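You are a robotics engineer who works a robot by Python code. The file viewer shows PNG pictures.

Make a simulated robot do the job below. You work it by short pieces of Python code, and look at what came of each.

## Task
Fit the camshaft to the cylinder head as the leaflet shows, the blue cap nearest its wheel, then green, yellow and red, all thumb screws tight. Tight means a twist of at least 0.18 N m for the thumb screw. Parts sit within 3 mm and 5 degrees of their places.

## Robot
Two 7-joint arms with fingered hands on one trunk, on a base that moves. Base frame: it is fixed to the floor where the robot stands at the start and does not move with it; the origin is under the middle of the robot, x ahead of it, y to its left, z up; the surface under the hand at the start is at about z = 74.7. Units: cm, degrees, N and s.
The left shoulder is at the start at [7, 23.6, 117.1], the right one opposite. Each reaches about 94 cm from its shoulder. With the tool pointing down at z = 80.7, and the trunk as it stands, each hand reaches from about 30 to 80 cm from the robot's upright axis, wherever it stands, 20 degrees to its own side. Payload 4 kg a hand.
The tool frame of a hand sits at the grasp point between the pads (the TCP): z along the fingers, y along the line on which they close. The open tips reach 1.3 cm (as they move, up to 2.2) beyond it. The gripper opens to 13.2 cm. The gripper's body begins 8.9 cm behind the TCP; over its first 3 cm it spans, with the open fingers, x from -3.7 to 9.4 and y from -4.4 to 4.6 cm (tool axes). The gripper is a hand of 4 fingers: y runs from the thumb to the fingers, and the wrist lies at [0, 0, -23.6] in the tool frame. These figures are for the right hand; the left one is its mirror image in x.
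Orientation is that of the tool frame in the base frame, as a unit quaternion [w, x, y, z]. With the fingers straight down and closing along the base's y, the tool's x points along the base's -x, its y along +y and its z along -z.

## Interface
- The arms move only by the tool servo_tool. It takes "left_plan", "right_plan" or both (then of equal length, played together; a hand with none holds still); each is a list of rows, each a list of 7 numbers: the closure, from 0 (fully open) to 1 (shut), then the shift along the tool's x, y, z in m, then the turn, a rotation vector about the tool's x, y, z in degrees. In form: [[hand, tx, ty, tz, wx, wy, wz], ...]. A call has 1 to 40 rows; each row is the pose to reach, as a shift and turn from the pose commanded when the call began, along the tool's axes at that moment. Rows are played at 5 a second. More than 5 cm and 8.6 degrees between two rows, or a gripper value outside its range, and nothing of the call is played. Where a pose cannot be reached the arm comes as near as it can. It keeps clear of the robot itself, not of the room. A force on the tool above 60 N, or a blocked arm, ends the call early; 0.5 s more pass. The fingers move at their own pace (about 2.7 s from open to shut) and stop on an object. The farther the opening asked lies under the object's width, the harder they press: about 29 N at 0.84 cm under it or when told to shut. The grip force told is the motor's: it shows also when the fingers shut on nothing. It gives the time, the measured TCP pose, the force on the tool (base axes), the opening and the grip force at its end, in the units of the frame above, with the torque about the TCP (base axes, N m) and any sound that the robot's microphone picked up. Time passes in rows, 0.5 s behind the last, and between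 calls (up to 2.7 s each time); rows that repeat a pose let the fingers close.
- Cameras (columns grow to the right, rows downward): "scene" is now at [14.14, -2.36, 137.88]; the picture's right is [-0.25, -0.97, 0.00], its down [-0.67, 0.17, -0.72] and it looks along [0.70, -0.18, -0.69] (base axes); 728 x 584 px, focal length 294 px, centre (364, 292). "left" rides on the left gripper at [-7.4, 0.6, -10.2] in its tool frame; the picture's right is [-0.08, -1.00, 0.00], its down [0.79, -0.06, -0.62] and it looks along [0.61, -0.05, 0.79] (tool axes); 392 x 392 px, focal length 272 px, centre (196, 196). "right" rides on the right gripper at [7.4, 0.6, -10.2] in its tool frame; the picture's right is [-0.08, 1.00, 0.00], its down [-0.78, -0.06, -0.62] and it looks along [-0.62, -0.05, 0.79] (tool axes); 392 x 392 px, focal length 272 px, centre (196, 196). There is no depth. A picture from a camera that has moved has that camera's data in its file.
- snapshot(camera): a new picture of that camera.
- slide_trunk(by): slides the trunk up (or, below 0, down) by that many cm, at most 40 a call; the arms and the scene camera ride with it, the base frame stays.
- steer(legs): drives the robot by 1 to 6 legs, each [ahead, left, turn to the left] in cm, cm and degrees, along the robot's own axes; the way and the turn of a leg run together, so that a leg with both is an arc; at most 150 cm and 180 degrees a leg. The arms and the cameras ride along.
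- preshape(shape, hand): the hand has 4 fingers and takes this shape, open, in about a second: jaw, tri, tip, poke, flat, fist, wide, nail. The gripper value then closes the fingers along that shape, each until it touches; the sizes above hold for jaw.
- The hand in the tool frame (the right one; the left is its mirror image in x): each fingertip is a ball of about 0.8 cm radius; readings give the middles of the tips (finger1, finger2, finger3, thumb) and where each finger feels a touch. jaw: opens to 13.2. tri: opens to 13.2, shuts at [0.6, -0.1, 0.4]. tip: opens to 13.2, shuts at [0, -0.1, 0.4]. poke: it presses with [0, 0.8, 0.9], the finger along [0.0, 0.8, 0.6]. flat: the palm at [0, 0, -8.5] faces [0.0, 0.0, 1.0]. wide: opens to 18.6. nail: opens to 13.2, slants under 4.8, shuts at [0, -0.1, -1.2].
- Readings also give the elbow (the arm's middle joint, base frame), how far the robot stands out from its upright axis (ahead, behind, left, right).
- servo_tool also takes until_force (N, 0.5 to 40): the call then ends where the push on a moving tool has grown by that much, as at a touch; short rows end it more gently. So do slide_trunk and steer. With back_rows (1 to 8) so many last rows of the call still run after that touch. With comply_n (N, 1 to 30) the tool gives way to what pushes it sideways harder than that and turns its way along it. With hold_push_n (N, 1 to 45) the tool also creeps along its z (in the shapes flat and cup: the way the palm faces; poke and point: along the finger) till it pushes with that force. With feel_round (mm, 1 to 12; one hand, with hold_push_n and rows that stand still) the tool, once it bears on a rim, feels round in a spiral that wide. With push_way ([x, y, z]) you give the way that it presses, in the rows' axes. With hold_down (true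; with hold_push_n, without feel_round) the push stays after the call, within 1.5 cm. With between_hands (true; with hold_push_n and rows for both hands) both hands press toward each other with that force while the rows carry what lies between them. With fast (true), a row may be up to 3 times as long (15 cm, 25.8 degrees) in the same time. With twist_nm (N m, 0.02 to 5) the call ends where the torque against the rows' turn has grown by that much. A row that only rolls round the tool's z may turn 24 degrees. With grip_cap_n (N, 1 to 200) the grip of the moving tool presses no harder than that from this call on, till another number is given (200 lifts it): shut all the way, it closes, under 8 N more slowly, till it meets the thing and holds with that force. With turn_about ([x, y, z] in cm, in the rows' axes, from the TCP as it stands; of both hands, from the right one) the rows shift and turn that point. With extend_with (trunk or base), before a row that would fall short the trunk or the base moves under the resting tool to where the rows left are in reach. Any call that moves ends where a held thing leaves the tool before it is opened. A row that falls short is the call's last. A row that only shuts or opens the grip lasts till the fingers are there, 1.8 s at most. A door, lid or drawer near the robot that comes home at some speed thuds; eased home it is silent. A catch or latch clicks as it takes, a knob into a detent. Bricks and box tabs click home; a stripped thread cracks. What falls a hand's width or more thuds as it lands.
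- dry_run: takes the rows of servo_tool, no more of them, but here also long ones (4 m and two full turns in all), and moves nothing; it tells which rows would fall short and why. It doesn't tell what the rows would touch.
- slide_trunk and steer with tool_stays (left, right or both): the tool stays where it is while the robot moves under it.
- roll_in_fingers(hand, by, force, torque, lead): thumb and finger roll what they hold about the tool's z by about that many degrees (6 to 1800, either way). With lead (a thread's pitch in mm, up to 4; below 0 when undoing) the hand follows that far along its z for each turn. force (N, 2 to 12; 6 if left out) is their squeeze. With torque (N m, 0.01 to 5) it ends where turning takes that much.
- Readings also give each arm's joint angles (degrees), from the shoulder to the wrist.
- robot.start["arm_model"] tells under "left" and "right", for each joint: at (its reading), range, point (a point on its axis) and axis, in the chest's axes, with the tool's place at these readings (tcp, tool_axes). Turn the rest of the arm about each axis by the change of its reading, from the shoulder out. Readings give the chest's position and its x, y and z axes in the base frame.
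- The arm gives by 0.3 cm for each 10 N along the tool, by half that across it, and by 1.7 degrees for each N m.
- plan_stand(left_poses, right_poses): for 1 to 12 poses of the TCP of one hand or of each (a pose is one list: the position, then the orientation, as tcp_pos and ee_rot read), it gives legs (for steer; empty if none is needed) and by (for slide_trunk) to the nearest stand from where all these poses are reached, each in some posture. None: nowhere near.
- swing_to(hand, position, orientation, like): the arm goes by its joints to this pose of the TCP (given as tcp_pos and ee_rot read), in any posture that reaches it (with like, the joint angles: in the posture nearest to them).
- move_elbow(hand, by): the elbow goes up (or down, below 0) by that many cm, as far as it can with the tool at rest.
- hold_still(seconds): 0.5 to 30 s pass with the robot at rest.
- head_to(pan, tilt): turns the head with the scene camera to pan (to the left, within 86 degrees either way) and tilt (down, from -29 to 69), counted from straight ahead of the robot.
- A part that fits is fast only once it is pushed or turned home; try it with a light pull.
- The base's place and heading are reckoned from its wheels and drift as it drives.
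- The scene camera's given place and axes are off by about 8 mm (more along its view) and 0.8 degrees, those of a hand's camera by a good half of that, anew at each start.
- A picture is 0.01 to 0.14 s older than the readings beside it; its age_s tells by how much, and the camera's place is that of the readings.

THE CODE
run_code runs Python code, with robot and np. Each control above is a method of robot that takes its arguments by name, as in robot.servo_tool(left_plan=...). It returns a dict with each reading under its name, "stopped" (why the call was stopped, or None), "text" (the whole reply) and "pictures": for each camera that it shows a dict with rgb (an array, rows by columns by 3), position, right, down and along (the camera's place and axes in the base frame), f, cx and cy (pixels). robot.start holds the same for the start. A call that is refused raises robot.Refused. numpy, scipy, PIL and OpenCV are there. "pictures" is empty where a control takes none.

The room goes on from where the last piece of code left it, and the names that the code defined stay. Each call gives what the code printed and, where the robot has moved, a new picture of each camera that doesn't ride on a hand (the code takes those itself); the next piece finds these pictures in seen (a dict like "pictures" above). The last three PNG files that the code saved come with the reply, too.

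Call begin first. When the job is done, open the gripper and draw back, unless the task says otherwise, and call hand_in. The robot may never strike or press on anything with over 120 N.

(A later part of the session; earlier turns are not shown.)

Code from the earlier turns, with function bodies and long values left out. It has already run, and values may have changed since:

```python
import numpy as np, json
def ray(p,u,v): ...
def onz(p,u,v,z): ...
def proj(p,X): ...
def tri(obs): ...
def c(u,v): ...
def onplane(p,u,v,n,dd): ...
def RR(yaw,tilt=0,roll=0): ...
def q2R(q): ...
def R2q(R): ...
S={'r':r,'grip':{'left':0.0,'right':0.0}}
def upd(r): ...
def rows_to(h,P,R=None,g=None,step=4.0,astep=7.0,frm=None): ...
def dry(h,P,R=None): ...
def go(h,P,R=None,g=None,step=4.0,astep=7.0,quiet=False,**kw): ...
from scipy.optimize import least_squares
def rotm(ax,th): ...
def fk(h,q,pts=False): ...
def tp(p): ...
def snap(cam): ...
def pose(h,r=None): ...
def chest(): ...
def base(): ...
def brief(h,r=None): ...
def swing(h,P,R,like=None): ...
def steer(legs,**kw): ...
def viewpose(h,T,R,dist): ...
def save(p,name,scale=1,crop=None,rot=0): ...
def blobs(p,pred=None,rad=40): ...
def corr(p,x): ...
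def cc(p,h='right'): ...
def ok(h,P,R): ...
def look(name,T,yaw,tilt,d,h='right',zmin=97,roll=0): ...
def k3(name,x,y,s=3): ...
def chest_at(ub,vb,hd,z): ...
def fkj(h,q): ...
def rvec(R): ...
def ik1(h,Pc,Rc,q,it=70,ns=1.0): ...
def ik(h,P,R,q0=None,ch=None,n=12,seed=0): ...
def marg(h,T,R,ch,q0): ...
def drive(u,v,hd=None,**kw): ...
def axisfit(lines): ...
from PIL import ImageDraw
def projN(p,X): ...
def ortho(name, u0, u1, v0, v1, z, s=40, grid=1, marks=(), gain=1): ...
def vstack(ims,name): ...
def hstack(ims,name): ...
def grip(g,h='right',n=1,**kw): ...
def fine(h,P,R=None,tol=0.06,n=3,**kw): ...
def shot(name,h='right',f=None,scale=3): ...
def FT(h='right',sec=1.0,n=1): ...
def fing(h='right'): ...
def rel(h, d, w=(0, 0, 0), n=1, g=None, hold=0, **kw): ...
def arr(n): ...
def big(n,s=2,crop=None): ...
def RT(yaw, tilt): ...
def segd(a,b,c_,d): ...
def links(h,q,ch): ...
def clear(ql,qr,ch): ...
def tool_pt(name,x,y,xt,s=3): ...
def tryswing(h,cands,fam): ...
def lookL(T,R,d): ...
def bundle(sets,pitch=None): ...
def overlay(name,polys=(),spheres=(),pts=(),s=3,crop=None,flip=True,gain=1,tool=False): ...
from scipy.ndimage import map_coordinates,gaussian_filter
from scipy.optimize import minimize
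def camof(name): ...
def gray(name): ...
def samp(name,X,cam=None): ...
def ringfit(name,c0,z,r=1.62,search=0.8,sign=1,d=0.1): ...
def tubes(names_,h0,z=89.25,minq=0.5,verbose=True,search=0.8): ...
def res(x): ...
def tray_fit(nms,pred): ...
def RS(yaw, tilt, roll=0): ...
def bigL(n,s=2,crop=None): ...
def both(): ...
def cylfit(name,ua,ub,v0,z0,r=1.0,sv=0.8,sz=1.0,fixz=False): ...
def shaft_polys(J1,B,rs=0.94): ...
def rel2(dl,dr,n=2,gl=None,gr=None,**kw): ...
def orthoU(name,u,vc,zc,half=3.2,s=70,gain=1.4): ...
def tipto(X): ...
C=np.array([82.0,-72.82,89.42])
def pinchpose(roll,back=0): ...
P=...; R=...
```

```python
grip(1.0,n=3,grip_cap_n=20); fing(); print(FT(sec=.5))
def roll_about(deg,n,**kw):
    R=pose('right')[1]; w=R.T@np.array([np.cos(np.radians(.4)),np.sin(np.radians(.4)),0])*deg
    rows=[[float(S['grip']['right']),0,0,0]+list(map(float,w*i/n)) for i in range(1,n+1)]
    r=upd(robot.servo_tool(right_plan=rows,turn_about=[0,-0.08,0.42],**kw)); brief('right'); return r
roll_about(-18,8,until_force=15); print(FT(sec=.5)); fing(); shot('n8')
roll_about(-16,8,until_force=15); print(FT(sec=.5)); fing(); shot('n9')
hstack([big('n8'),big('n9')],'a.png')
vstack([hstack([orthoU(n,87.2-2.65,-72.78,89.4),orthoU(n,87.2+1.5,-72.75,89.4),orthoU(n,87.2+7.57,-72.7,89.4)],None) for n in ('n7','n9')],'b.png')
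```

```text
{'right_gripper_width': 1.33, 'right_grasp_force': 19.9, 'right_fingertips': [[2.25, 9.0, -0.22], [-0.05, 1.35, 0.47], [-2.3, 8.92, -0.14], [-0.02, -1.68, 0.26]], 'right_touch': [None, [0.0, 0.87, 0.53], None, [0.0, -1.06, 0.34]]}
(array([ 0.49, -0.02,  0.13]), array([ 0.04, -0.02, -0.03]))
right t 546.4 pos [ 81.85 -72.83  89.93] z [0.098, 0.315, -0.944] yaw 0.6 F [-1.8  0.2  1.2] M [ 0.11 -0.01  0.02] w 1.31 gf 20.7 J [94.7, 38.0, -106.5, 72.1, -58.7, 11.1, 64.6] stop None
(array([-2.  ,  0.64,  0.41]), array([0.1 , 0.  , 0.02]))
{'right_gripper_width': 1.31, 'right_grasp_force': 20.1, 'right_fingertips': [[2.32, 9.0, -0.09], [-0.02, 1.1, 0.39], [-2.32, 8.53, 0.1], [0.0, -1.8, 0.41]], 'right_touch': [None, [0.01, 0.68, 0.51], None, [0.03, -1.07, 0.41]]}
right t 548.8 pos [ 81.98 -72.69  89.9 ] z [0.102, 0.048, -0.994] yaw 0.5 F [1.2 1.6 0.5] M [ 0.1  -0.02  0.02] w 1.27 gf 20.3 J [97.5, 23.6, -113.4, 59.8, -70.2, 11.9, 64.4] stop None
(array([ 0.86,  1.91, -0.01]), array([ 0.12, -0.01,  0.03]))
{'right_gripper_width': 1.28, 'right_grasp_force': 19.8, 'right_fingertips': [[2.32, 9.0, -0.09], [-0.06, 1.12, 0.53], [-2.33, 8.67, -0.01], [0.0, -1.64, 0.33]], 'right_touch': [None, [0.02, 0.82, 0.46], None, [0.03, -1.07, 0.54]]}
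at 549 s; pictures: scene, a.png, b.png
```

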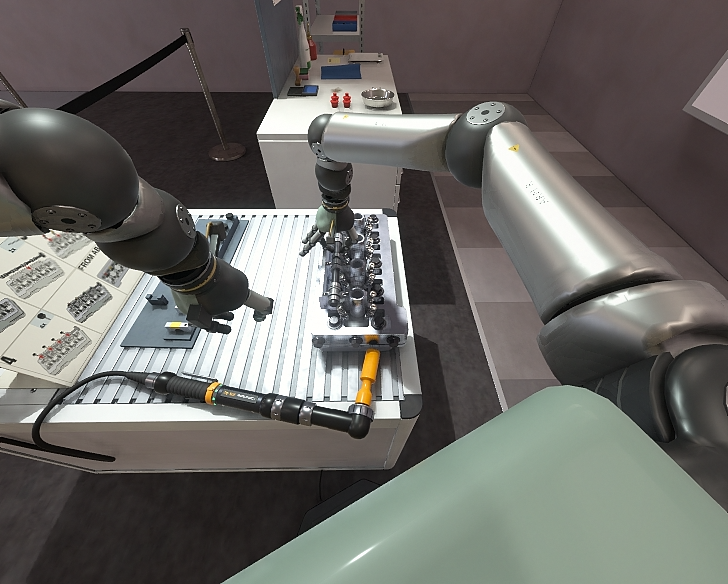

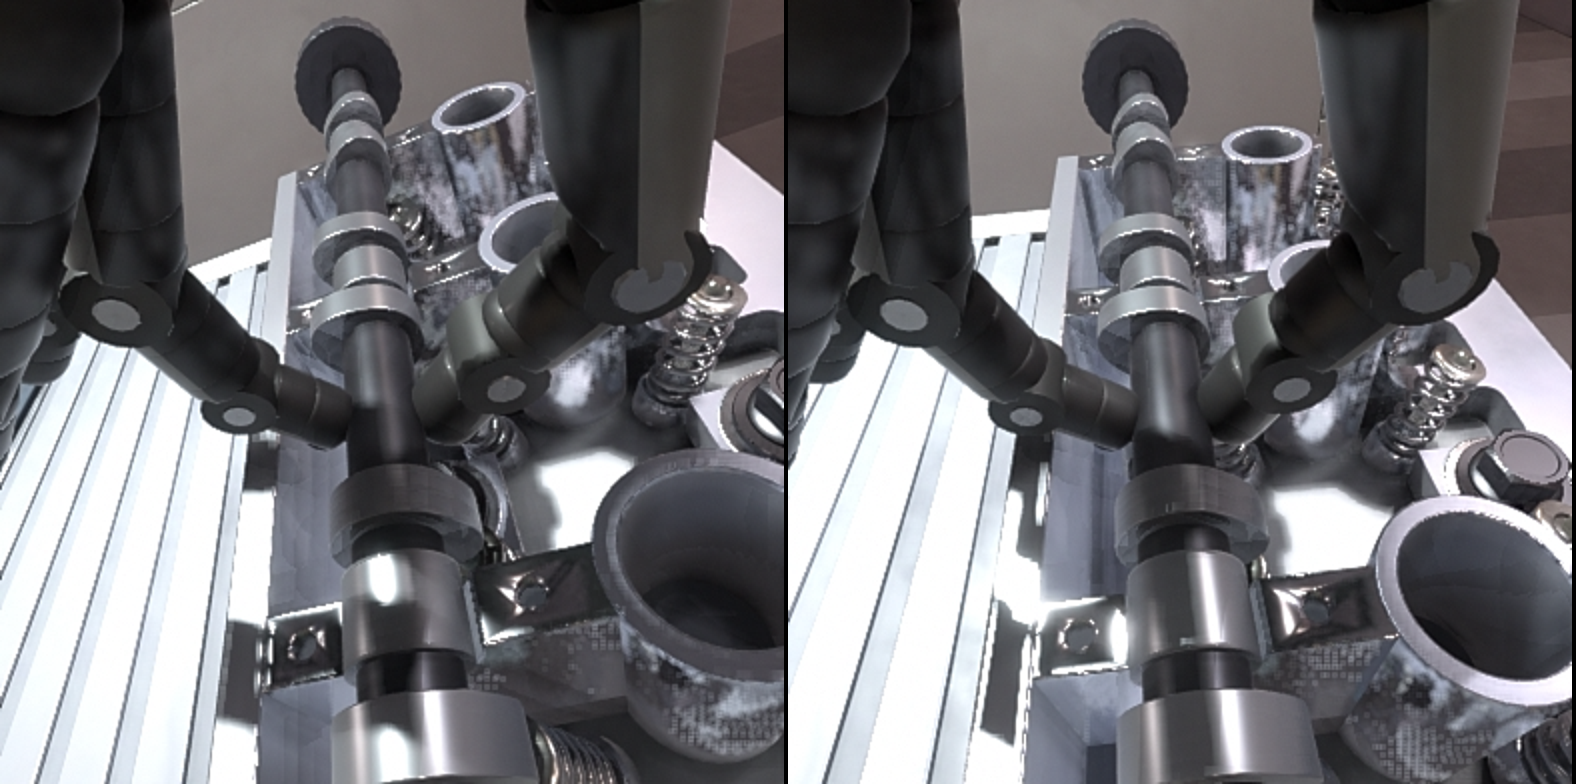

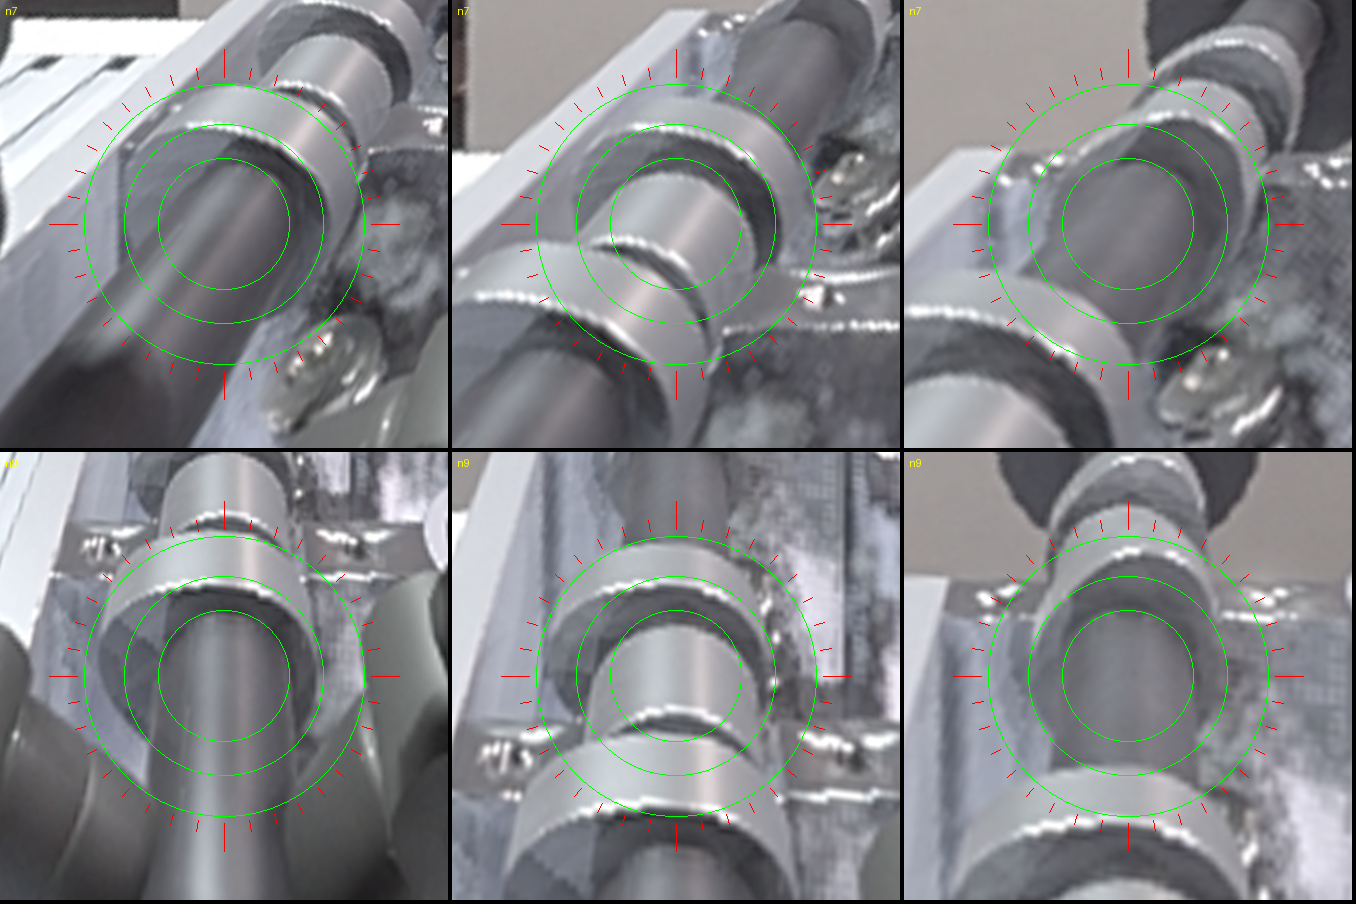

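```python
grip(0.76,n=2); print(FT(sec=.5)); shot('n10')
def lobe(ang,r0=1.36,rn=0.9,dn=0.98,n=120):
    t=np.linspace(-np.pi,np.pi,n,endpoint=False)          # normal direction, clockwise from up (toward -v)
    a=np.radians(ang); nose=np.array([np.sin(a),np.cos(a)])*dn; N=np.c_[np.sin(t),np.cos(t)]
    use=(N@nose+rn)>r0; Pp=np.where(use[:,None],nose+N*rn,N*r0)
    # resample by angle
    ph=np.arctan2(Pp[:,0],Pp[:,1]); Pc=np.vstack([Pp,Pp[:1]]); d=np.r_[0,np.cumsum(np.linalg.norm(np.diff(Pc,axis=0),axis=1))]
    s=np.linspace(0,d[-1],n,endpoint=False); Q=np.c_[np.interp(s,d,Pc[:,0]),np.interp(s,d,Pc[:,1])]
    T=np.roll(Q,-1,0)-np.roll(Q,1,0); Nn=np.c_[-T[:,1],T[:,0]]; Nn/=np.linalg.norm(Nn,axis=1,keepdims=True)
    return Q,Nn
def lobefit(name,u,vc,zc,a0,**kw):
    cam=camof(name)
    def sc(x):
        Q,Nn=lobe(x[2],**kw); m=np.abs(np.arctan2(Q[:,0],Q[:,1]))<np.radians(120); Q=Q[m]; Nn=Nn[m]
        f=lambda Z:samp(name,np.c_[np.full(len(Z),u),vc+x[0]-Z[:,0],zc+x[1]+Z[:,1]],cam)
        return -np.nanmean(np.tanh((f(Q+Nn*0.07)-f(Q-Nn*0.07))/25))
    best=min((sc([a,b,c_]),a,b,c_) for a in np.arange(-.3,.31,.075) for b in np.arange(-.3,.31,.075) for c_ in a0+np.arange(-15,16,5))
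    o=minimize(sc,best[1:],method='Nelder-Mead',options={'xatol':0.005,'fatol':1e-4,'initial_simplex':np.array(best[1:])+np.vstack([np.zeros(3),np.diag([.04,.04,3])])})
    im=orthoU(name,u,vc,zc); d=ImageDraw.Draw(im); Q,_=lobe(o.x[2],**kw); c_=im.width/2
    d.line([(c_+(q[0]-o.x[0])*70,c_-(q[1]+o.x[1])*70) for q in Q],fill=(255,255,0)); print(name,round(u,1),o.x,round(-o.fun,2)); return im
vstack([hstack([lobefit('g0',88.95-2.65,-20.45,79.45,-90),lobefit('g0',88.95+1.5,-20.55,79.45,-90),lobefit('g0',88.95+7.57,-20.7,79.45,0)],None),
 hstack([lobefit('n10',87.2-2.65,-72.78,89.4,-80),lobefit('n10',87.2+1.5,-72.75,89.4,-80),lobefit('n10',87.2+7.57,-72.7,89.4,10)],None)],'b.png')
```

```text
(array([-0.49, -3.7 ,  1.97]), array([0.03, 0.01, 0.05]))
g0 86.3 [  0.07  -0.06 -73.29] 0.53
g0 90.5 [  0.1    0.03 -91.3 ] 0.76
g0 96.5 [0.01 0.02 7.36] 0.99
n10 84.5 [ -0.13  -0.06 -62.57] 0.76
n10 88.7 [ -0.12  -0.08 -62.13] 0.72
n10 94.8 [-0.08 -0.02 21.99] 0.67
at 552 s; pictures: scene, b.png
```

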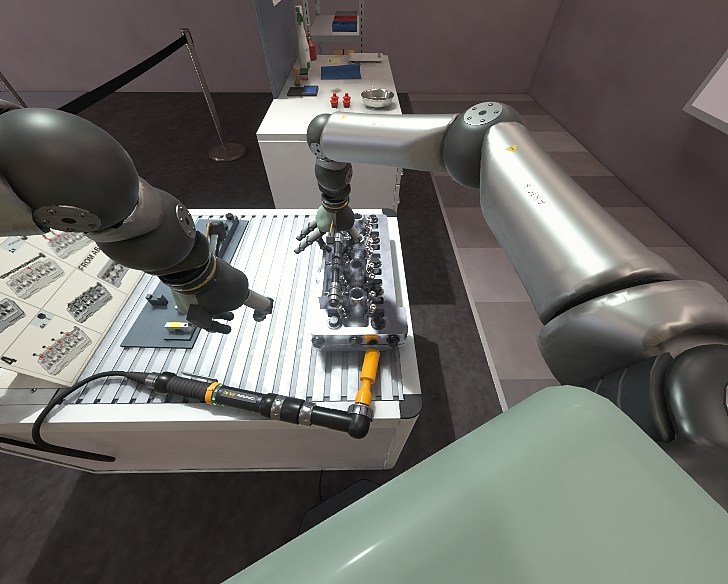

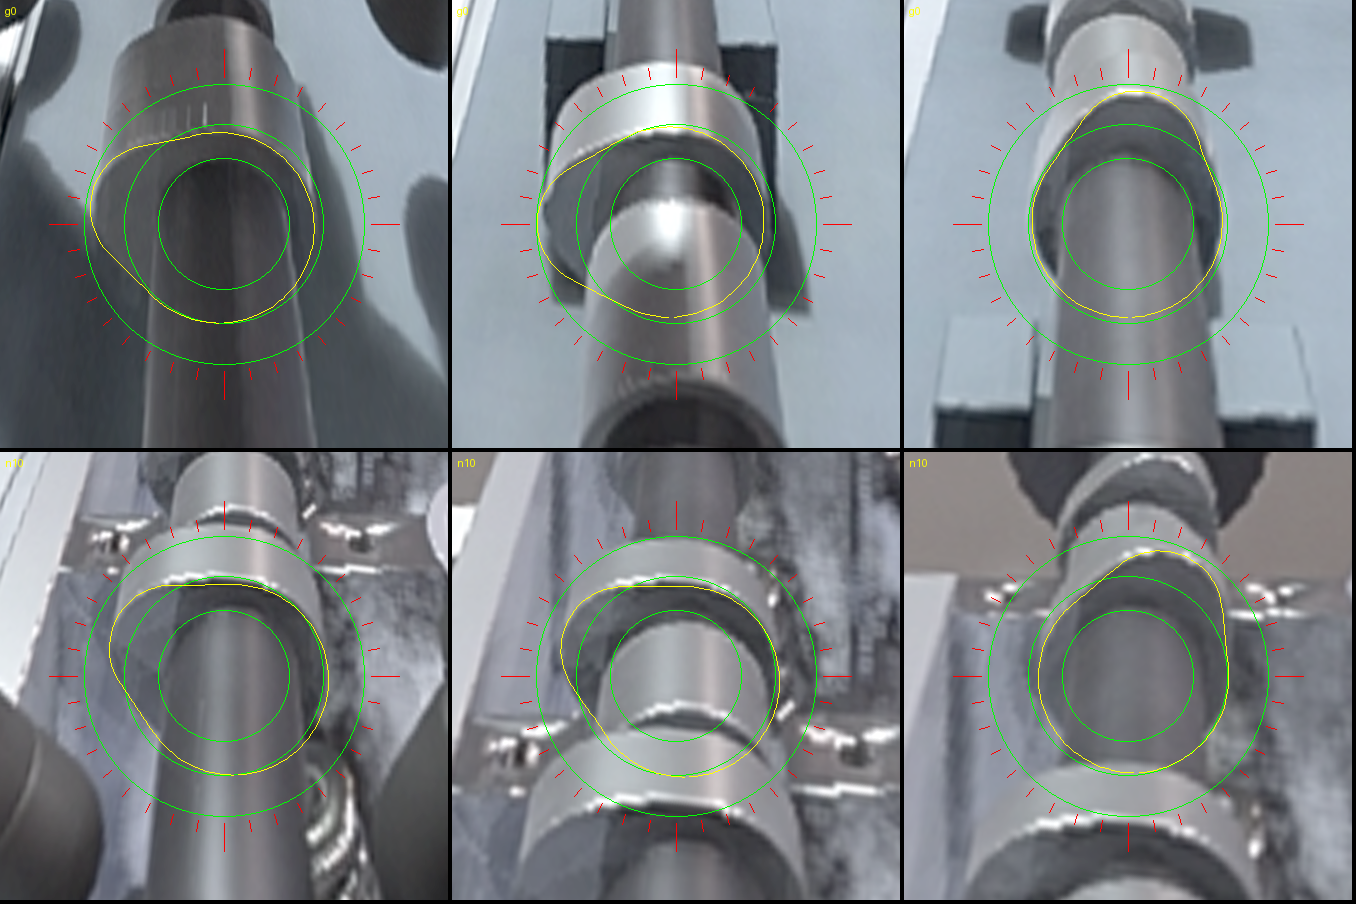

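```python
rel('right',(0,-0.15,0)); rel('right',(0,0,4),n=4)
upd(robot.preshape(shape='jaw',hand='right')); grip(0.0)
R=RT(0,36)
if ok('right',(98.5,-73.2,92.6),R):
    go('right',(97,-73.2,95),R,step=2.5); go('right',(98.5,-73.2,92.6),R,step=2,until_force=4); upd(robot.hold_still(seconds=.6)); shot('n11',f='a.png')
vstack([hstack([orthoU('n11',87.2+7.57,-72.7,89.4,half=2.6,s=130),orthoU('g0',88.95+7.57,-20.7,79.45,half=2.6,s=130)],None),
  hstack([orthoU('n11',66.8+39.5,-72.6,89.4,half=3.6,s=94,gain=2),orthoU('g0',68.5+39.5,-21.0,79.45,half=3.6,s=94,gain=2)],None)],'b.png')
```

```text
right t 552.2 pos [ 82.03 -73.14  90.04] z [0.104, 0.042, -0.994] yaw 0.4 F [-0.4 -5.2  3.5] M [ 0.08 -0.    0.01] w 3.13 gf 0.2 J [97.6, 23.5, -113.6, 59.5, -70.6, 11.9, 64.2] stop None
right t 554.0 pos [ 81.9  -72.95  93.8 ] z [0.102, 0.042, -0.994] yaw 0.5 F [-0.7 -0.6 -0.9] M [ 0.   -0.03  0.02] w 3.32 gf 0.0 J [100.9, 23.8, -112.4, 60.3, -74.3, 13.2, 63.7] stop None
right t 557.2 pos [ 97.27 -73.24  95.18] z [0.588, 0.001, -0.809] yaw -0.0 F [-0.1 -0.3 -0.6] M [0.   0.01 0.02] w 13.19 gf 0.1 J [99.3, 19.8, -121.1, 51.0, -55.2, -7.5, 61.9] stop None
right t 558.7 pos [ 98.32 -73.38  92.54] z [0.587, 0.0, -0.81] yaw 0.0 F [ 0.6  0.3 -0.2] M [0.   0.01 0.01] w 13.19 gf 0.0 J [95.4, 17.7, -121.7, 44.6, -52.3, -6.0, 59.4] stop None
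at 559 s; pictures: scene, a.png, b.png
```

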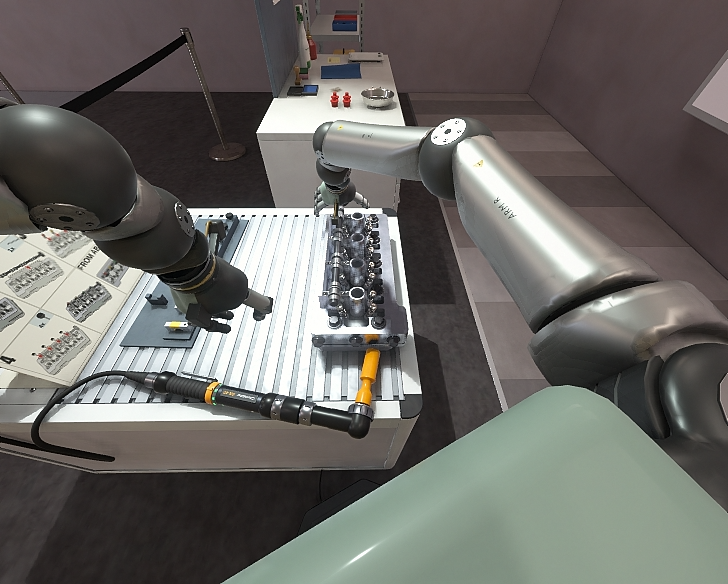

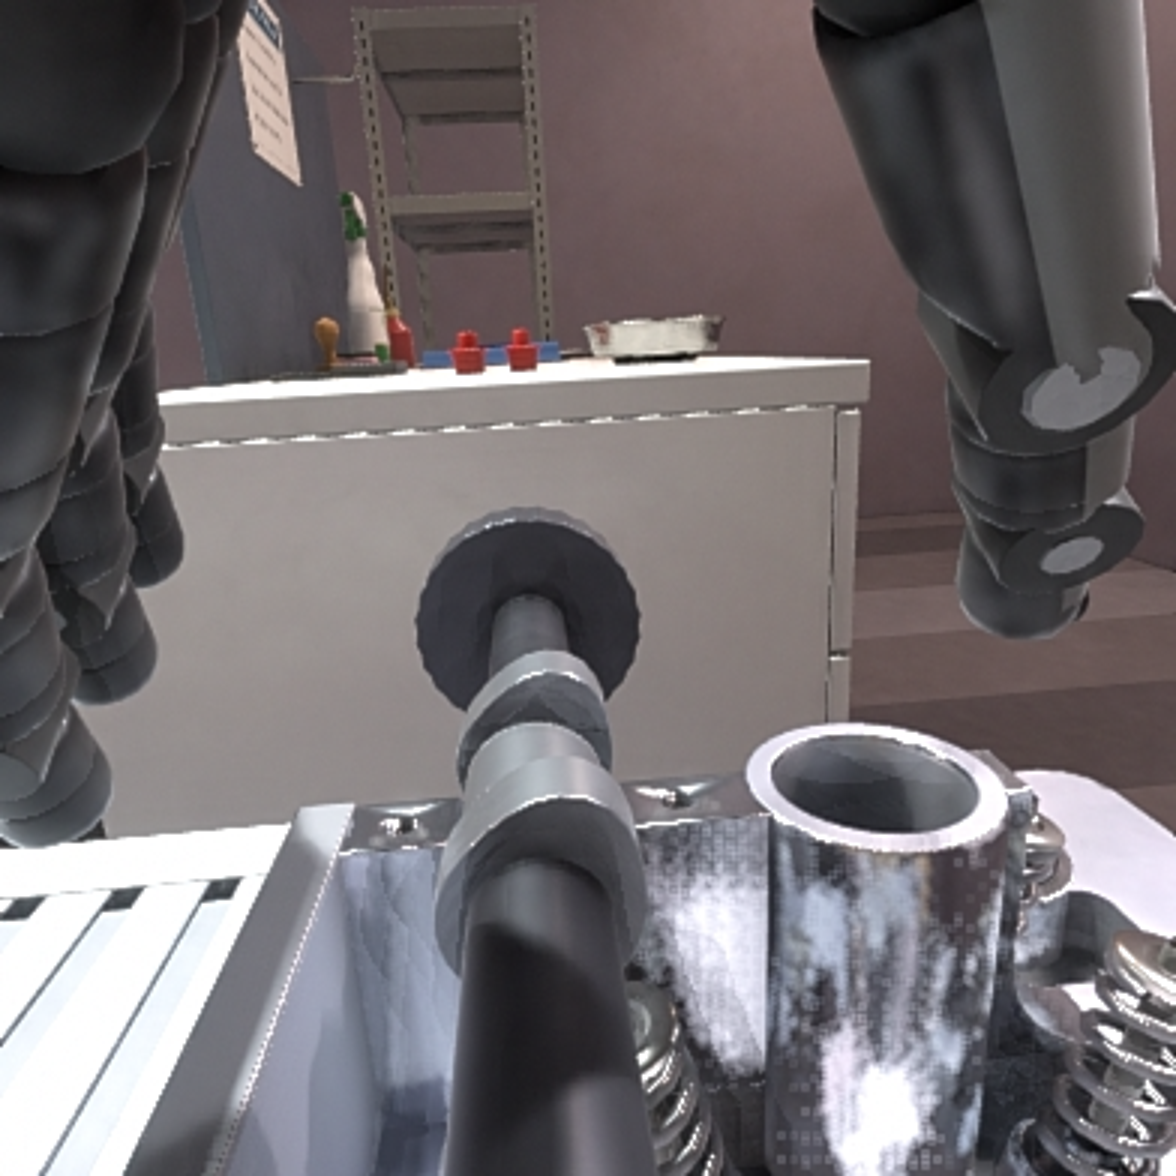

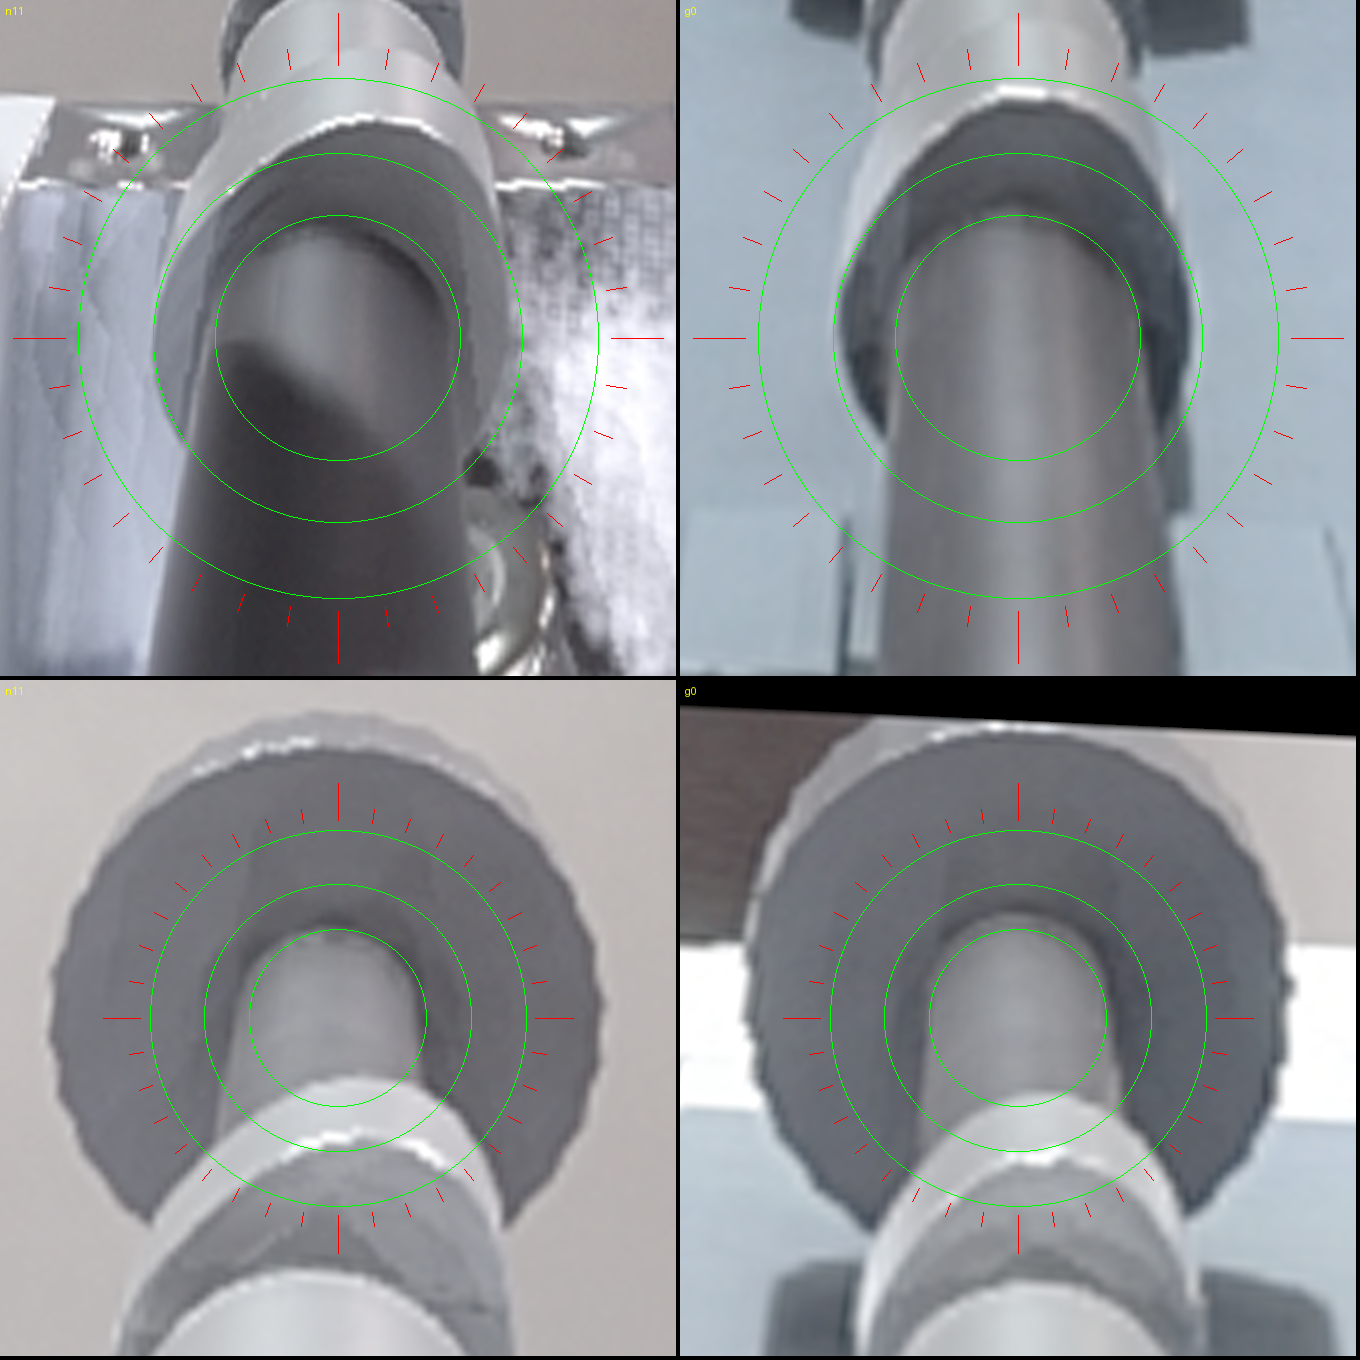

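```python
def polar_edge(name,u,vc,zc,phs,rlo=1.2,rhi=2.1):
    cam=camof(name); out=[]
    rs=np.arange(rlo,rhi,0.01)
    for ph in phs:
        e=np.array([np.sin(np.radians(ph)),np.cos(np.radians(ph))])
        g=samp(name,np.c_[np.full(len(rs),u),vc-rs*e[0],zc+rs*e[1]],cam); d=np.gradient(gaussian_filter(g,3))
        out.append(rs[np.argmax(d)])
    return np.array(out)
phs=np.arange(-110,111,5)
E0=polar_edge('g0',88.95+7.57,-20.7,79.45,phs); E1=polar_edge('n11',87.2+7.57,-72.7,89.4,phs)
print(np.c_[phs,E0,E1].T.round(2).tolist())
def prof(ph,x):  # r0,L,k,angle,cy,cz
    d=np.radians(ph-x[3]); return x[0]+x[1]*np.maximum(0,np.cos(d))**x[2]+x[4]*np.sin(np.radians(ph))+x[5]*np.cos(np.radians(ph))
def fitprof(E,m,fix=None):
    if fix is None:
        o=least_squares(lambda x:np.r_[(prof(phs,x)-E)[m]/0.02,(x[5])/0.1],[1.36,.5,3,0,0,0],loss='soft_l1'); return o.x,np.median(np.abs(o.fun))*0.02
    o=least_squares(lambda y:(prof(phs,np.r_[y[3],fix[1:3],y[:3]])-E)[m]/0.02,[15,0,0,fix[0]],loss='soft_l1'); return o.x,np.median(np.abs(o.fun))*0.02
x0_,e=fitprof(E0,np.abs(phs)<=110); print(x0_,e)
print(fitprof(E1,phs<=60),fitprof(E1,phs<=100,x0_))
```

```text
[[-110.0, -105.0, -100.0, -95.0, -90.0, -85.0, -80.0, -75.0, -70.0, -65.0, -60.0, -55.0, -50.0, -45.0, -40.0, -35.0, -30.0, -25.0, -20.0, -15.0, -10.0, -5.0, 0.0, 5.0, 10.0, 15.0, 20.0, 25.0, 30.0, 35.0, 40.0, 45.0, 50.0, 55.0, 60.0, 65.0, 70.0, 75.0, 80.0, 85.0, 90.0, 95.0, 100.0, 105.0, 110.0], [1.33, 1.34, 1.33, 1.35, 1.36, 1.39, 1.39, 1.4, 1.39, 1.4, 1.41, 1.44, 1.45, 1.47, 1.5, 1.55, 1.59, 1.64, 1.67, 1.75, 1.78, 1.82, 1.85, 1.84, 1.86, 1.82, 1.81, 1.76, 1.73, 1.66, 1.61, 1.56, 1.49, 1.47, 1.45, 1.4, 1.38, 1.37, 1.35, 1.34, 1.33, 1.33, 1.32, 1.31, 1.34], [1.44, 1.44, 1.43, 1.43, 1.42, 1.41, 1.4, 1.39, 1.39, 1.38, 1.37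, 1.37, 1.37, 2.07, 1.37, 1.37, 1.4, 1.44, 1.45, 1.5, 1.54, 1.58, 1.63, 1.66, 1.7, 1.7, 1.73, 1.7, 1.7, 1.68, 1.64, 1.61, 1.75, 1.99, 1.57, 1.53, 1.8, 1.35, 1.34, 1.4, 1.4, 1.4, 1.69, 1.72, 1.8]]
[ 1.35  0.42  4.31  7.42 -0.01  0.09] 0.004859109639275716
(array([ 1.53,  0.25,  6.74, 14.9 ,  0.12, -0.1 ]), np.float64(0.006825041178858848)) (array([21.54, -0.01, -0.09,  1.41]), np.float64(0.0067077589345918565))
at 559 s; pictures: none, as the robot has not moved
```

```python
def roll_meas(name,u=94.77,vc=-72.7,zc=89.4,show=False):
    ph=np.arange(-100,101,5); E=polar_edge(name,u,vc,zc,ph,1.2,2.05)
    best=None
    for a0 in (0,10,20,30):
        o=least_squares(lambda y:np.r_[(prof(ph,np.r_[y[3],0.42,4.31,y[:3]])-E)/0.015,(y[3]-1.37)/0.03],[a0,0,0,1.37],loss='cauchy')
        if best is None or o.cost<best.cost: best=o
    print(name,'roll fit',best.x,'inl',(np.abs(best.fun)<2).sum())
    im=orthoU(name,u,vc,zc,half=2.4,s=100); d=ImageDraw.Draw(im); c_=im.width/2; y=best.x; rr=prof(ph,np.r_[y[3],0.42,4.31,y[:3]])
    d.line([(c_+r_*np.sin(np.radians(p_))*100,c_-r_*np.cos(np.radians(p_))*100) for r_,p_ in zip(rr,ph)],fill=(255,255,0)); return im
go('right',(94,-74,97),RS(0.4,20,10),step=2.5)
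upd(robot.preshape(shape='tip',hand='right')); grip(0.72,n=2)
C=np.array([91.6,-72.72,89.42])
def pinchpose(roll,back=0,tilt=15):
    R=RS(0.4,tilt,roll); return C-R[:,2]*(0.42+back)+R[:,1]*0.05,R
P,R=pinchpose(34,4.5)
if ok('right',P,R):
    fine('right',P,R,n=1); P,R=pinchpose(34,0); fine('right',P,R,n=1,until_force=4); print(FT(sec=.5))
    grip(1.0,n=3,grip_cap_n=25); fing(); print(FT(sec=.5)); shot('n12')
    roll_about(-15,6,until_force=15); print(FT(sec=.6)); shot('n13')
    hstack([roll_meas('g0',88.95+7.57,-20.7,79.45),roll_meas('n12'),roll_meas('n13')],'b.png')
```

```text
right t 560.5 pos [ 93.91 -73.89  96.92] z [0.339, 0.159, -0.927] yaw 0.1 F [ 0.2  0.1 -0.1] M [0.01 0.01 0.  ] w 13.19 gf 0.0 J [100.6, 24.2, -114.3, 46.8, -61.3, 10.7, 56.0] stop None
right t 565.8 pos [ 90.45 -75.34  93.4 ] z [0.257, 0.541, -0.801] yaw 0.3 F [ 0.2  0.4 -0.6] M [-0.02  0.01  0.01] w 3.77 gf 0.1 J [91.4, 46.8, -103.0, 68.3, -42.8, 13.7, 58.9] stop None
right t 568.7 pos [ 91.44 -72.71  89.93] z [0.254, 0.545, -0.799] yaw 0.3 F [-0.4  0.7 -0.9] M [-0.02  0.04  0.  ] w 3.77 gf 0.1 J [87.0, 40.9, -102.8, 60.3, -39.5, 15.0, 57.8] stop None
(array([-0.09, -0.43, -0.04]), array([-0.  ,  0.02, -0.01]))
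{'right_gripper_width': 1.6, 'right_grasp_force': 25.7, 'right_fingertips': [[2.31, 8.82, -0.13], [-0.01, 1.17, 0.42], [-2.32, 8.71, 0.0], [0.02, -1.9, 0.31]], 'right_touch': [None, [0.04, 0.62, 0.41], None, [0.07, -1.3, 0.33]]}
(array([0.45, 0.74, 0.13]), array([ 0.01, -0.  ,  0.01]))
right t 573.6 pos [ 91.49 -72.61  89.94] z [0.255, 0.32, -0.912] yaw 1.0 F [-0.3  4.2 -1.7] M [0.05 0.01 0.  ] w 1.6 gf 24.5 J [92.4, 30.7, -109.2, 52.9, -51.6, 11.8, 56.9] stop None
(array([ 0.01,  3.91, -0.86]), array([0.06, 0.04, 0.01]))
g0 roll fit [ 7.45 -0.01  0.09  1.35] inl 42
n12 roll fit [27.59  0.11  0.03  1.35] inl 37
n13 roll fit [13.98  0.08 -0.09  1.35] inl 33
at 574 s; pictures: scene, b.png
```

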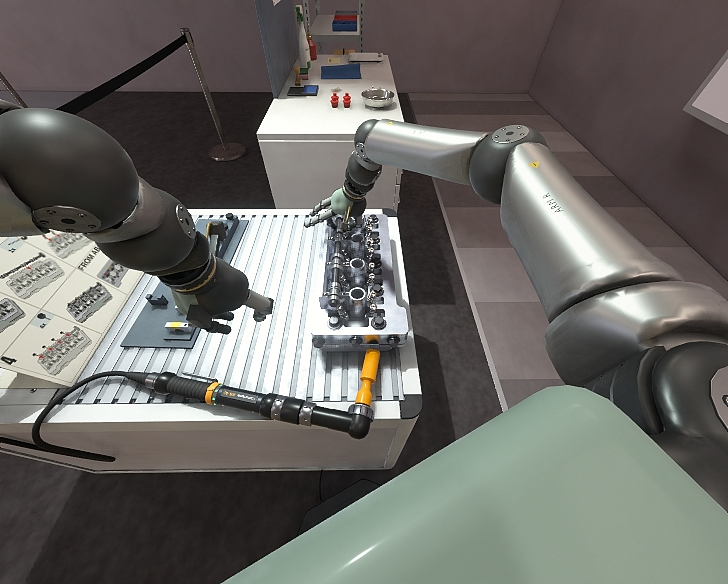

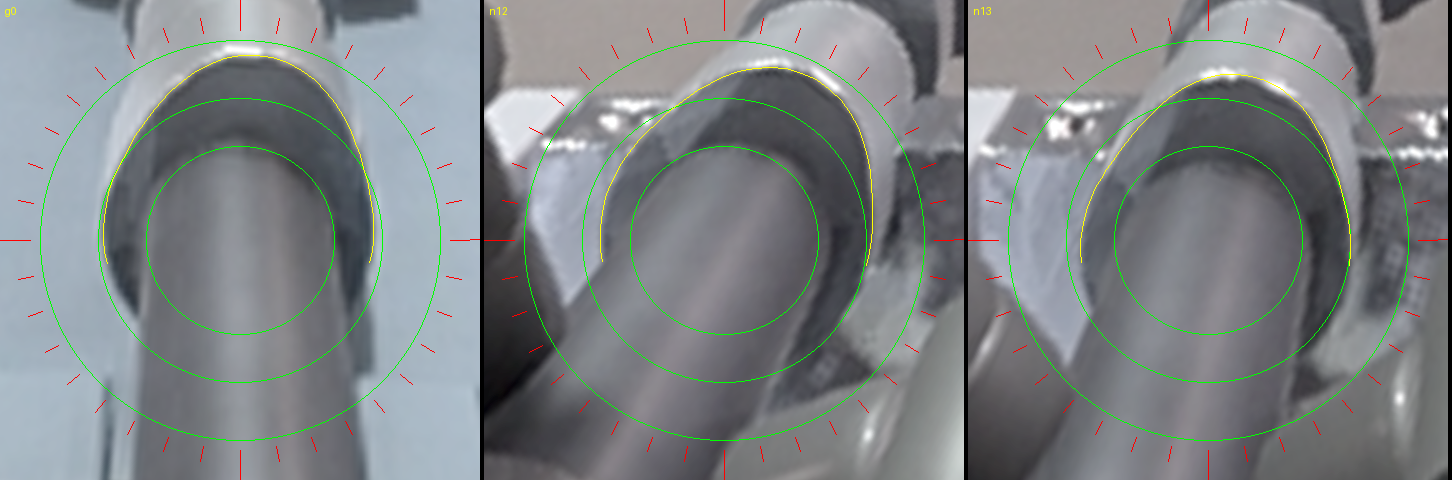

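```python
rel('right',(0,0.06,0))
roll_about(-8,4,until_force=15); print(FT(sec=.6)); shot('n14')
grip(0.76,n=2); print(FT(sec=.5)); shot('n15')
rel('right',-pose('right')[1][:,2]*4,n=4)
upd(robot.preshape(shape='jaw',hand='right')); grip(0.0)
go('right',(89.3,-72.3,94),RT(0,14),step=2.5); go('right',(89.3,-72.3,92.2),RT(0,14),step=2,until_force=4); upd(robot.hold_still(seconds=.6)); shot('n16')
hstack([roll_meas('n14'),roll_meas('n15'),roll_meas('n16')],'b.png')
for nm,u,vc,zc in [('c1',88.95+7.57-.1,-20.6,79.45),('g3',88.95+7.57,-20.7,79.45)]: roll_meas(nm,u,vc,zc)
```

```text
right t 574.7 pos [ 91.49 -72.64  89.93] z [0.255, 0.318, -0.913] yaw 0.9 F [-0.4  2.1 -1.8] M [ 0.05  0.04 -0.01] w 1.6 gf 25.0 J [92.4, 30.6, -109.3, 52.7, -51.8, 11.7, 56.9] stop None
right t 575.9 pos [ 91.46 -72.5   89.88] z [0.259, 0.191, -0.947] yaw 0.9 F [-1.1  3.4 -2.1] M [ 0.1  -0.02  0.  ] w 1.61 gf 25.1 J [93.8, 23.1, -113.4, 45.2, -57.7, 12.4, 55.8] stop None
(array([-0.9 ,  3.01, -1.32]), array([0.06, 0.03, 0.01]))
(array([ 0.01, -1.29,  1.84]), array([ 0.01,  0.02, -0.03]))
right t 580.1 pos [ 90.42 -73.23  93.6 ] z [0.259, 0.189, -0.947] yaw 0.8 F [ 0.5  0.3 -0.4] M [-0.02  0.01  0.05] w 3.35 gf 0.1 J [100.3, 26.8, -115.9, 54.2, -59.5, 13.1, 60.0] stop None
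right t 582.3 pos [ 89.36 -72.24  94.09] z [0.237, 0.003, -0.972] yaw -0.1 F [-0.3  0.1  0.5] M [-0.05  0.01  0.  ] w 13.16 gf 0.1 J [100.2, 13.4, -122.4, 40.3, -68.8, 17.8, 57.5] stop None
right t 584.1 pos [ 89.24 -72.61  92.19] z [0.245, -0.008, -0.97] yaw -0.2 F [ 0.2 -0.  -0.4] M [ 0.    0.   -0.01] w 13.16 gf 0.0 J [98.6, 13.9, -122.2, 41.1, -67.5, 15.8, 58.2] stop None
n14 roll fit [8.18 0.09 0.02 1.34] inl 34
n15 roll fit [11.07  0.07  0.04  1.34] inl 34
n16 roll fit [10.88  0.05 -0.01  1.33] inl 34
c1 roll fit [8.49 0.16 0.43 1.26] inl 24
g3 roll fit [29.02  0.08  0.16  1.33] inl 42
at 585 s; pictures: scene, b.png
```

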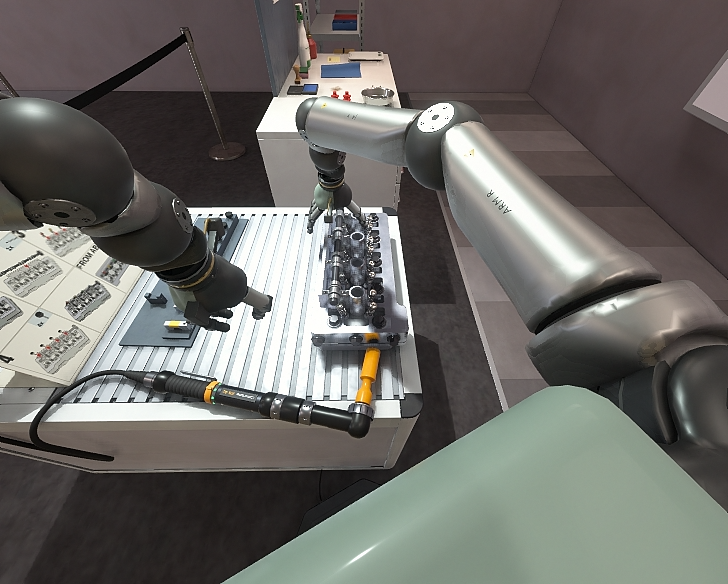

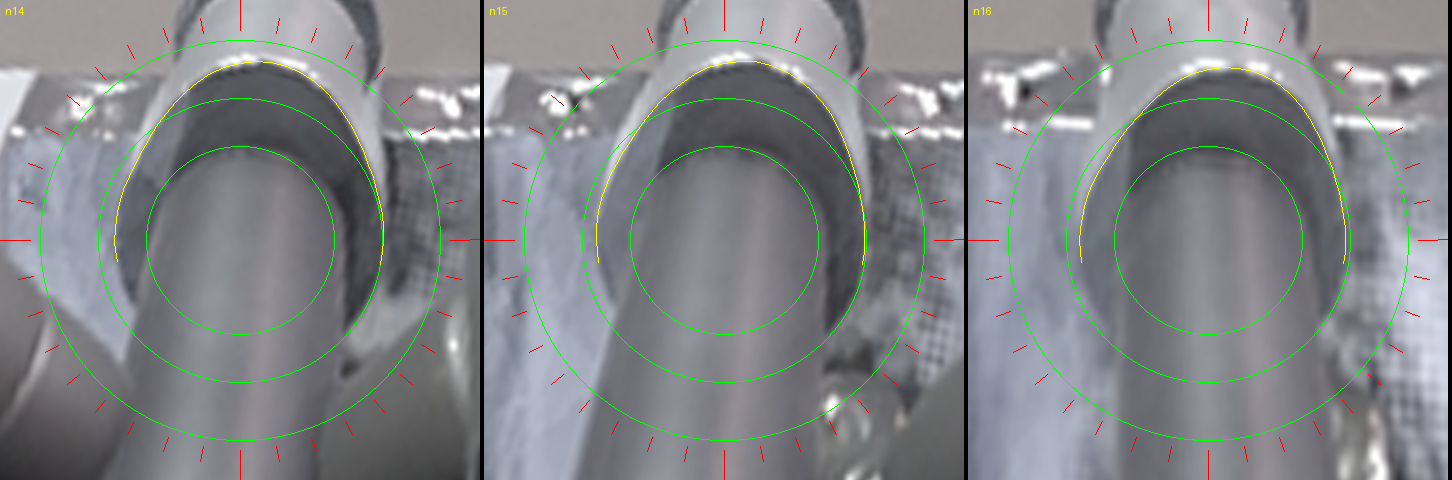

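```python
go('right',(90.5,-74,95),RS(0.4,15,15),step=2.5)
upd(robot.preshape(shape='tip',hand='right')); grip(0.72,n=2)
C=np.array([91.6,-72.75,89.42])
P,R=pinchpose(26,4.5); fine('right',P,R,n=1); P,R=pinchpose(26,0); fine('right',P,R,n=1,until_force=4)
grip(1.0,n=3,grip_cap_n=25); print(FT(sec=.5)); shot('n17')
roll_about(-11,5,until_force=15); print(FT(sec=.6)); shot('n18')
grip(0.76,n=2); print(FT(sec=.5))
rel('right',-pose('right')[1][:,2]*4,n=4)
upd(robot.preshape(shape='jaw',hand='right')); grip(0.0)
go('right',(89.3,-72.3,94),RT(0,14),step=2.5); go('right',(89.3,-72.3,92.2),RT(0,14),step=2,until_force=4); upd(robot.hold_still(seconds=.6)); shot('n19')
hstack([roll_meas('n17'),roll_meas('n18'),roll_meas('n19')],'b.png')
```

```text
right t 586.5 pos [ 90.66 -74.01  95.15] z [0.257, 0.25, -0.933] yaw 0.3 F [-0.6  0.1 -0.9] M [ 0.    0.01 -0.02] w 13.16 gf 0.1 J [100.6, 31.1, -112.4, 57.3, -59.0, 12.8, 59.4] stop None
right t 592.3 pos [ 90.3  -74.78  93.59] z [0.254, 0.429, -0.867] yaw 0.6 F [-0.4 -0.7 -0.1] M [-0.02 -0.03  0.  ] w 3.9 gf 0.1 J [96.0, 41.5, -106.9, 65.9, -49.4, 12.0, 60.0] stop None
right t 594.7 pos [ 91.41 -72.76  89.72] z [0.254, 0.429, -0.867] yaw 0.6 F [0.2 0.4 0.6] M [-0.01 -0.01  0.02] w 3.9 gf 0.1 J [92.0, 36.1, -109.0, 58.3, -44.9, 13.8, 59.5] stop None
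(array([-2.72,  0.05, -1.16]), array([-0.03,  0.02,  0.01]))
right t 599.4 pos [ 91.44 -72.58  89.69] z [0.257, 0.254, -0.932] yaw 0.4 F [-0.7  2.7 -3.3] M [0.06 0.03 0.01] w 1.66 gf 25.3 J [94.8, 27.4, -113.8, 51.1, -53.7, 13.0, 58.9] stop None
(array([-0.23,  2.52, -3.44]), array([ 0.05,  0.03, -0.01]))
(array([-0.64, -2.1 ,  1.36]), array([ 0.03, -0.02,  0.02]))
right t 605.0 pos [ 90.41 -73.82  93.45] z [0.257, 0.252, -0.933] yaw 0.3 F [-0.   0.2  0.4] M [-0.01  0.02 -0.04] w 3.3 gf 0.1 J [98.8, 31.4, -112.0, 57.9, -57.6, 11.2, 59.9] stop None
right t 607.5 pos [ 89.27 -72.41  94.09] z [0.242, 0.002, -0.97] yaw 0.0 F [-0.1 -0.3  0.2] M [ 0.01 -0.    0.02] w 13.12 gf 0.1 J [99.7, 13.8, -120.3, 40.2, -69.8, 15.7, 56.6] stop None
right t 608.6 pos [ 89.31 -72.25  92.09] z [0.242, 0.002, -0.97] yaw 0.0 F [ 0.3 -0.2  0. ] M [-0.02  0.    0.01] w 13.12 gf 0.1 J [97.8, 13.7, -120.2, 39.7, -68.3, 14.9, 56.9] stop None
n17 roll fit [25.58 -0.16 -0.36  1.66] inl 24
n18 roll fit [-2.66 -0.04 -0.    1.35] inl 34
n19 roll fit [3.69 0.09 0.08 1.34] inl 33
at 609 s; pictures: scene, b.png
```

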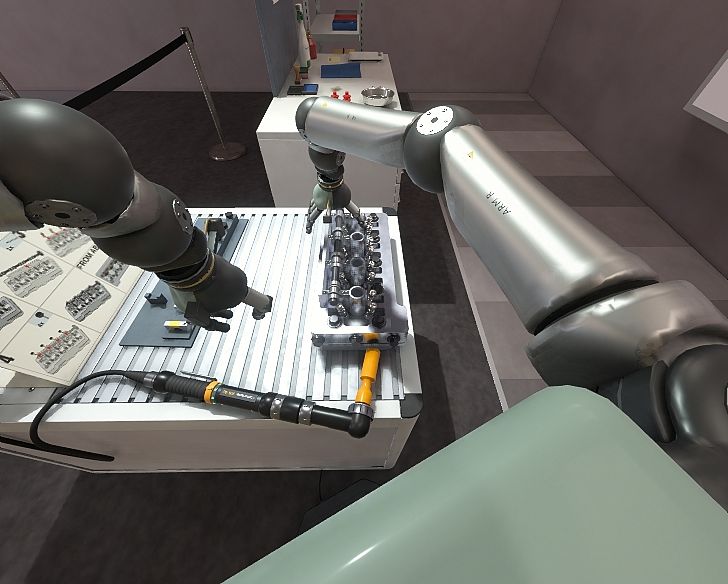

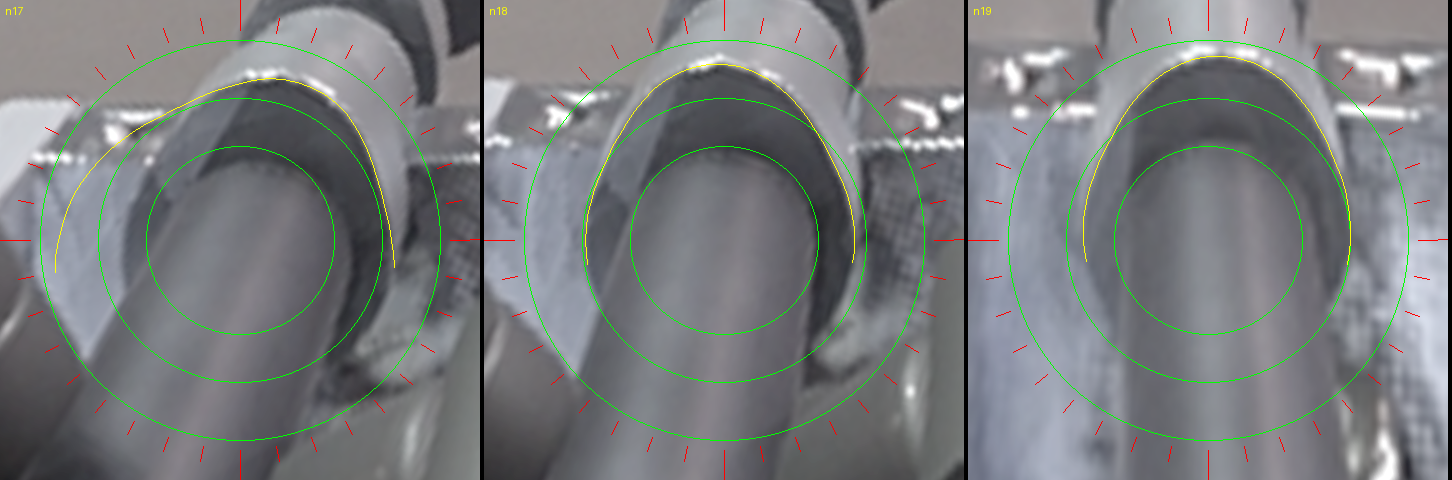

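```python
def wheel_phase(name,u,vc,zc):
    ph=np.r_[np.arange(-135,-70,1.),np.arange(70,135,1.)]
    E=polar_edge(name,u,vc,zc,ph,2.5,3.35)
    B=np.c_[np.ones(len(ph)),np.sin(np.radians(ph)),np.cos(np.radians(ph)),np.cos(2*np.radians(ph)),np.sin(2*np.radians(ph))]
    c0=np.linalg.lstsq(B[:,:3],E,rcond=None)[0]
    E=polar_edge(name,u,vc-c0[1],zc+c0[2],ph,2.6,3.2); co=np.linalg.lstsq(B,E,rcond=None)[0]; rsd=np.clip(E-B@co,-.08,.08)
    out={N:np.mean(rsd*np.exp(1j*N*np.radians(ph)))*2 for N in range(16,41,2)}
    print(name,c0,[(N,round(abs(z_),3),round(np.degrees(np.angle(z_))/N,1)) for N,z_ in out.items() if abs(z_)>0.012])
for nm in ('n11','n16','n19'): wheel_phase(nm,106.3,-72.55,89.4)
wheel_phase('g0',108.0,-21.0,79.5); wheel_phase('c1',108.0,-21.1,79.5); wheel_phase('g3',108.0,-21.0,79.5)
hstack([orthoU('n19',106.3,-72.55,89.4,half=3.6,s=70,gain=2),orthoU('g0',108,-21.0,79.45,half=3.6,s=70,gain=2),orthoU('c1',108,-21.0,79.45,half=3.6,s=70,gain=2)],'b.png')
```

```text
n11 [ 2.94 -0.08 -0.  ] [(26, np.float64(0.018), np.float64(3.5)), (28, np.float64(0.023), np.float64(-3.3)), (30, np.float64(0.017), np.float64(2.9))]
n16 [2.93 0.1  0.  ] [(26, np.float64(0.016), np.float64(0.8)), (28, np.float64(0.022), np.float64(-5.3)), (30, np.float64(0.016), np.float64(1.2))]
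n19 [2.93 0.14 0.13] [(26, np.float64(0.02), np.float64(6.0)), (28, np.float64(0.026), np.float64(-0.7)), (30, np.float64(0.02), np.float64(5.4))]
g0 [2.92 0.01 0.12] [(26, np.float64(0.018), np.float64(3.6)), (28, np.float64(0.025), np.float64(-3.3)), (30, np.float64(0.021), np.float64(3.0))]
c1 [2.89 0.02 0.33] [(30, np.float64(0.013), np.float64(2.7))]
g3 [2.89 0.1  0.11] [(26, np.float64(0.015), np.float64(-3.3)), (28, np.float64(0.022), np.float64(3.0)), (30, np.float64(0.016), np.float64(-3.3))]
at 609 s; pictures: b.png
```

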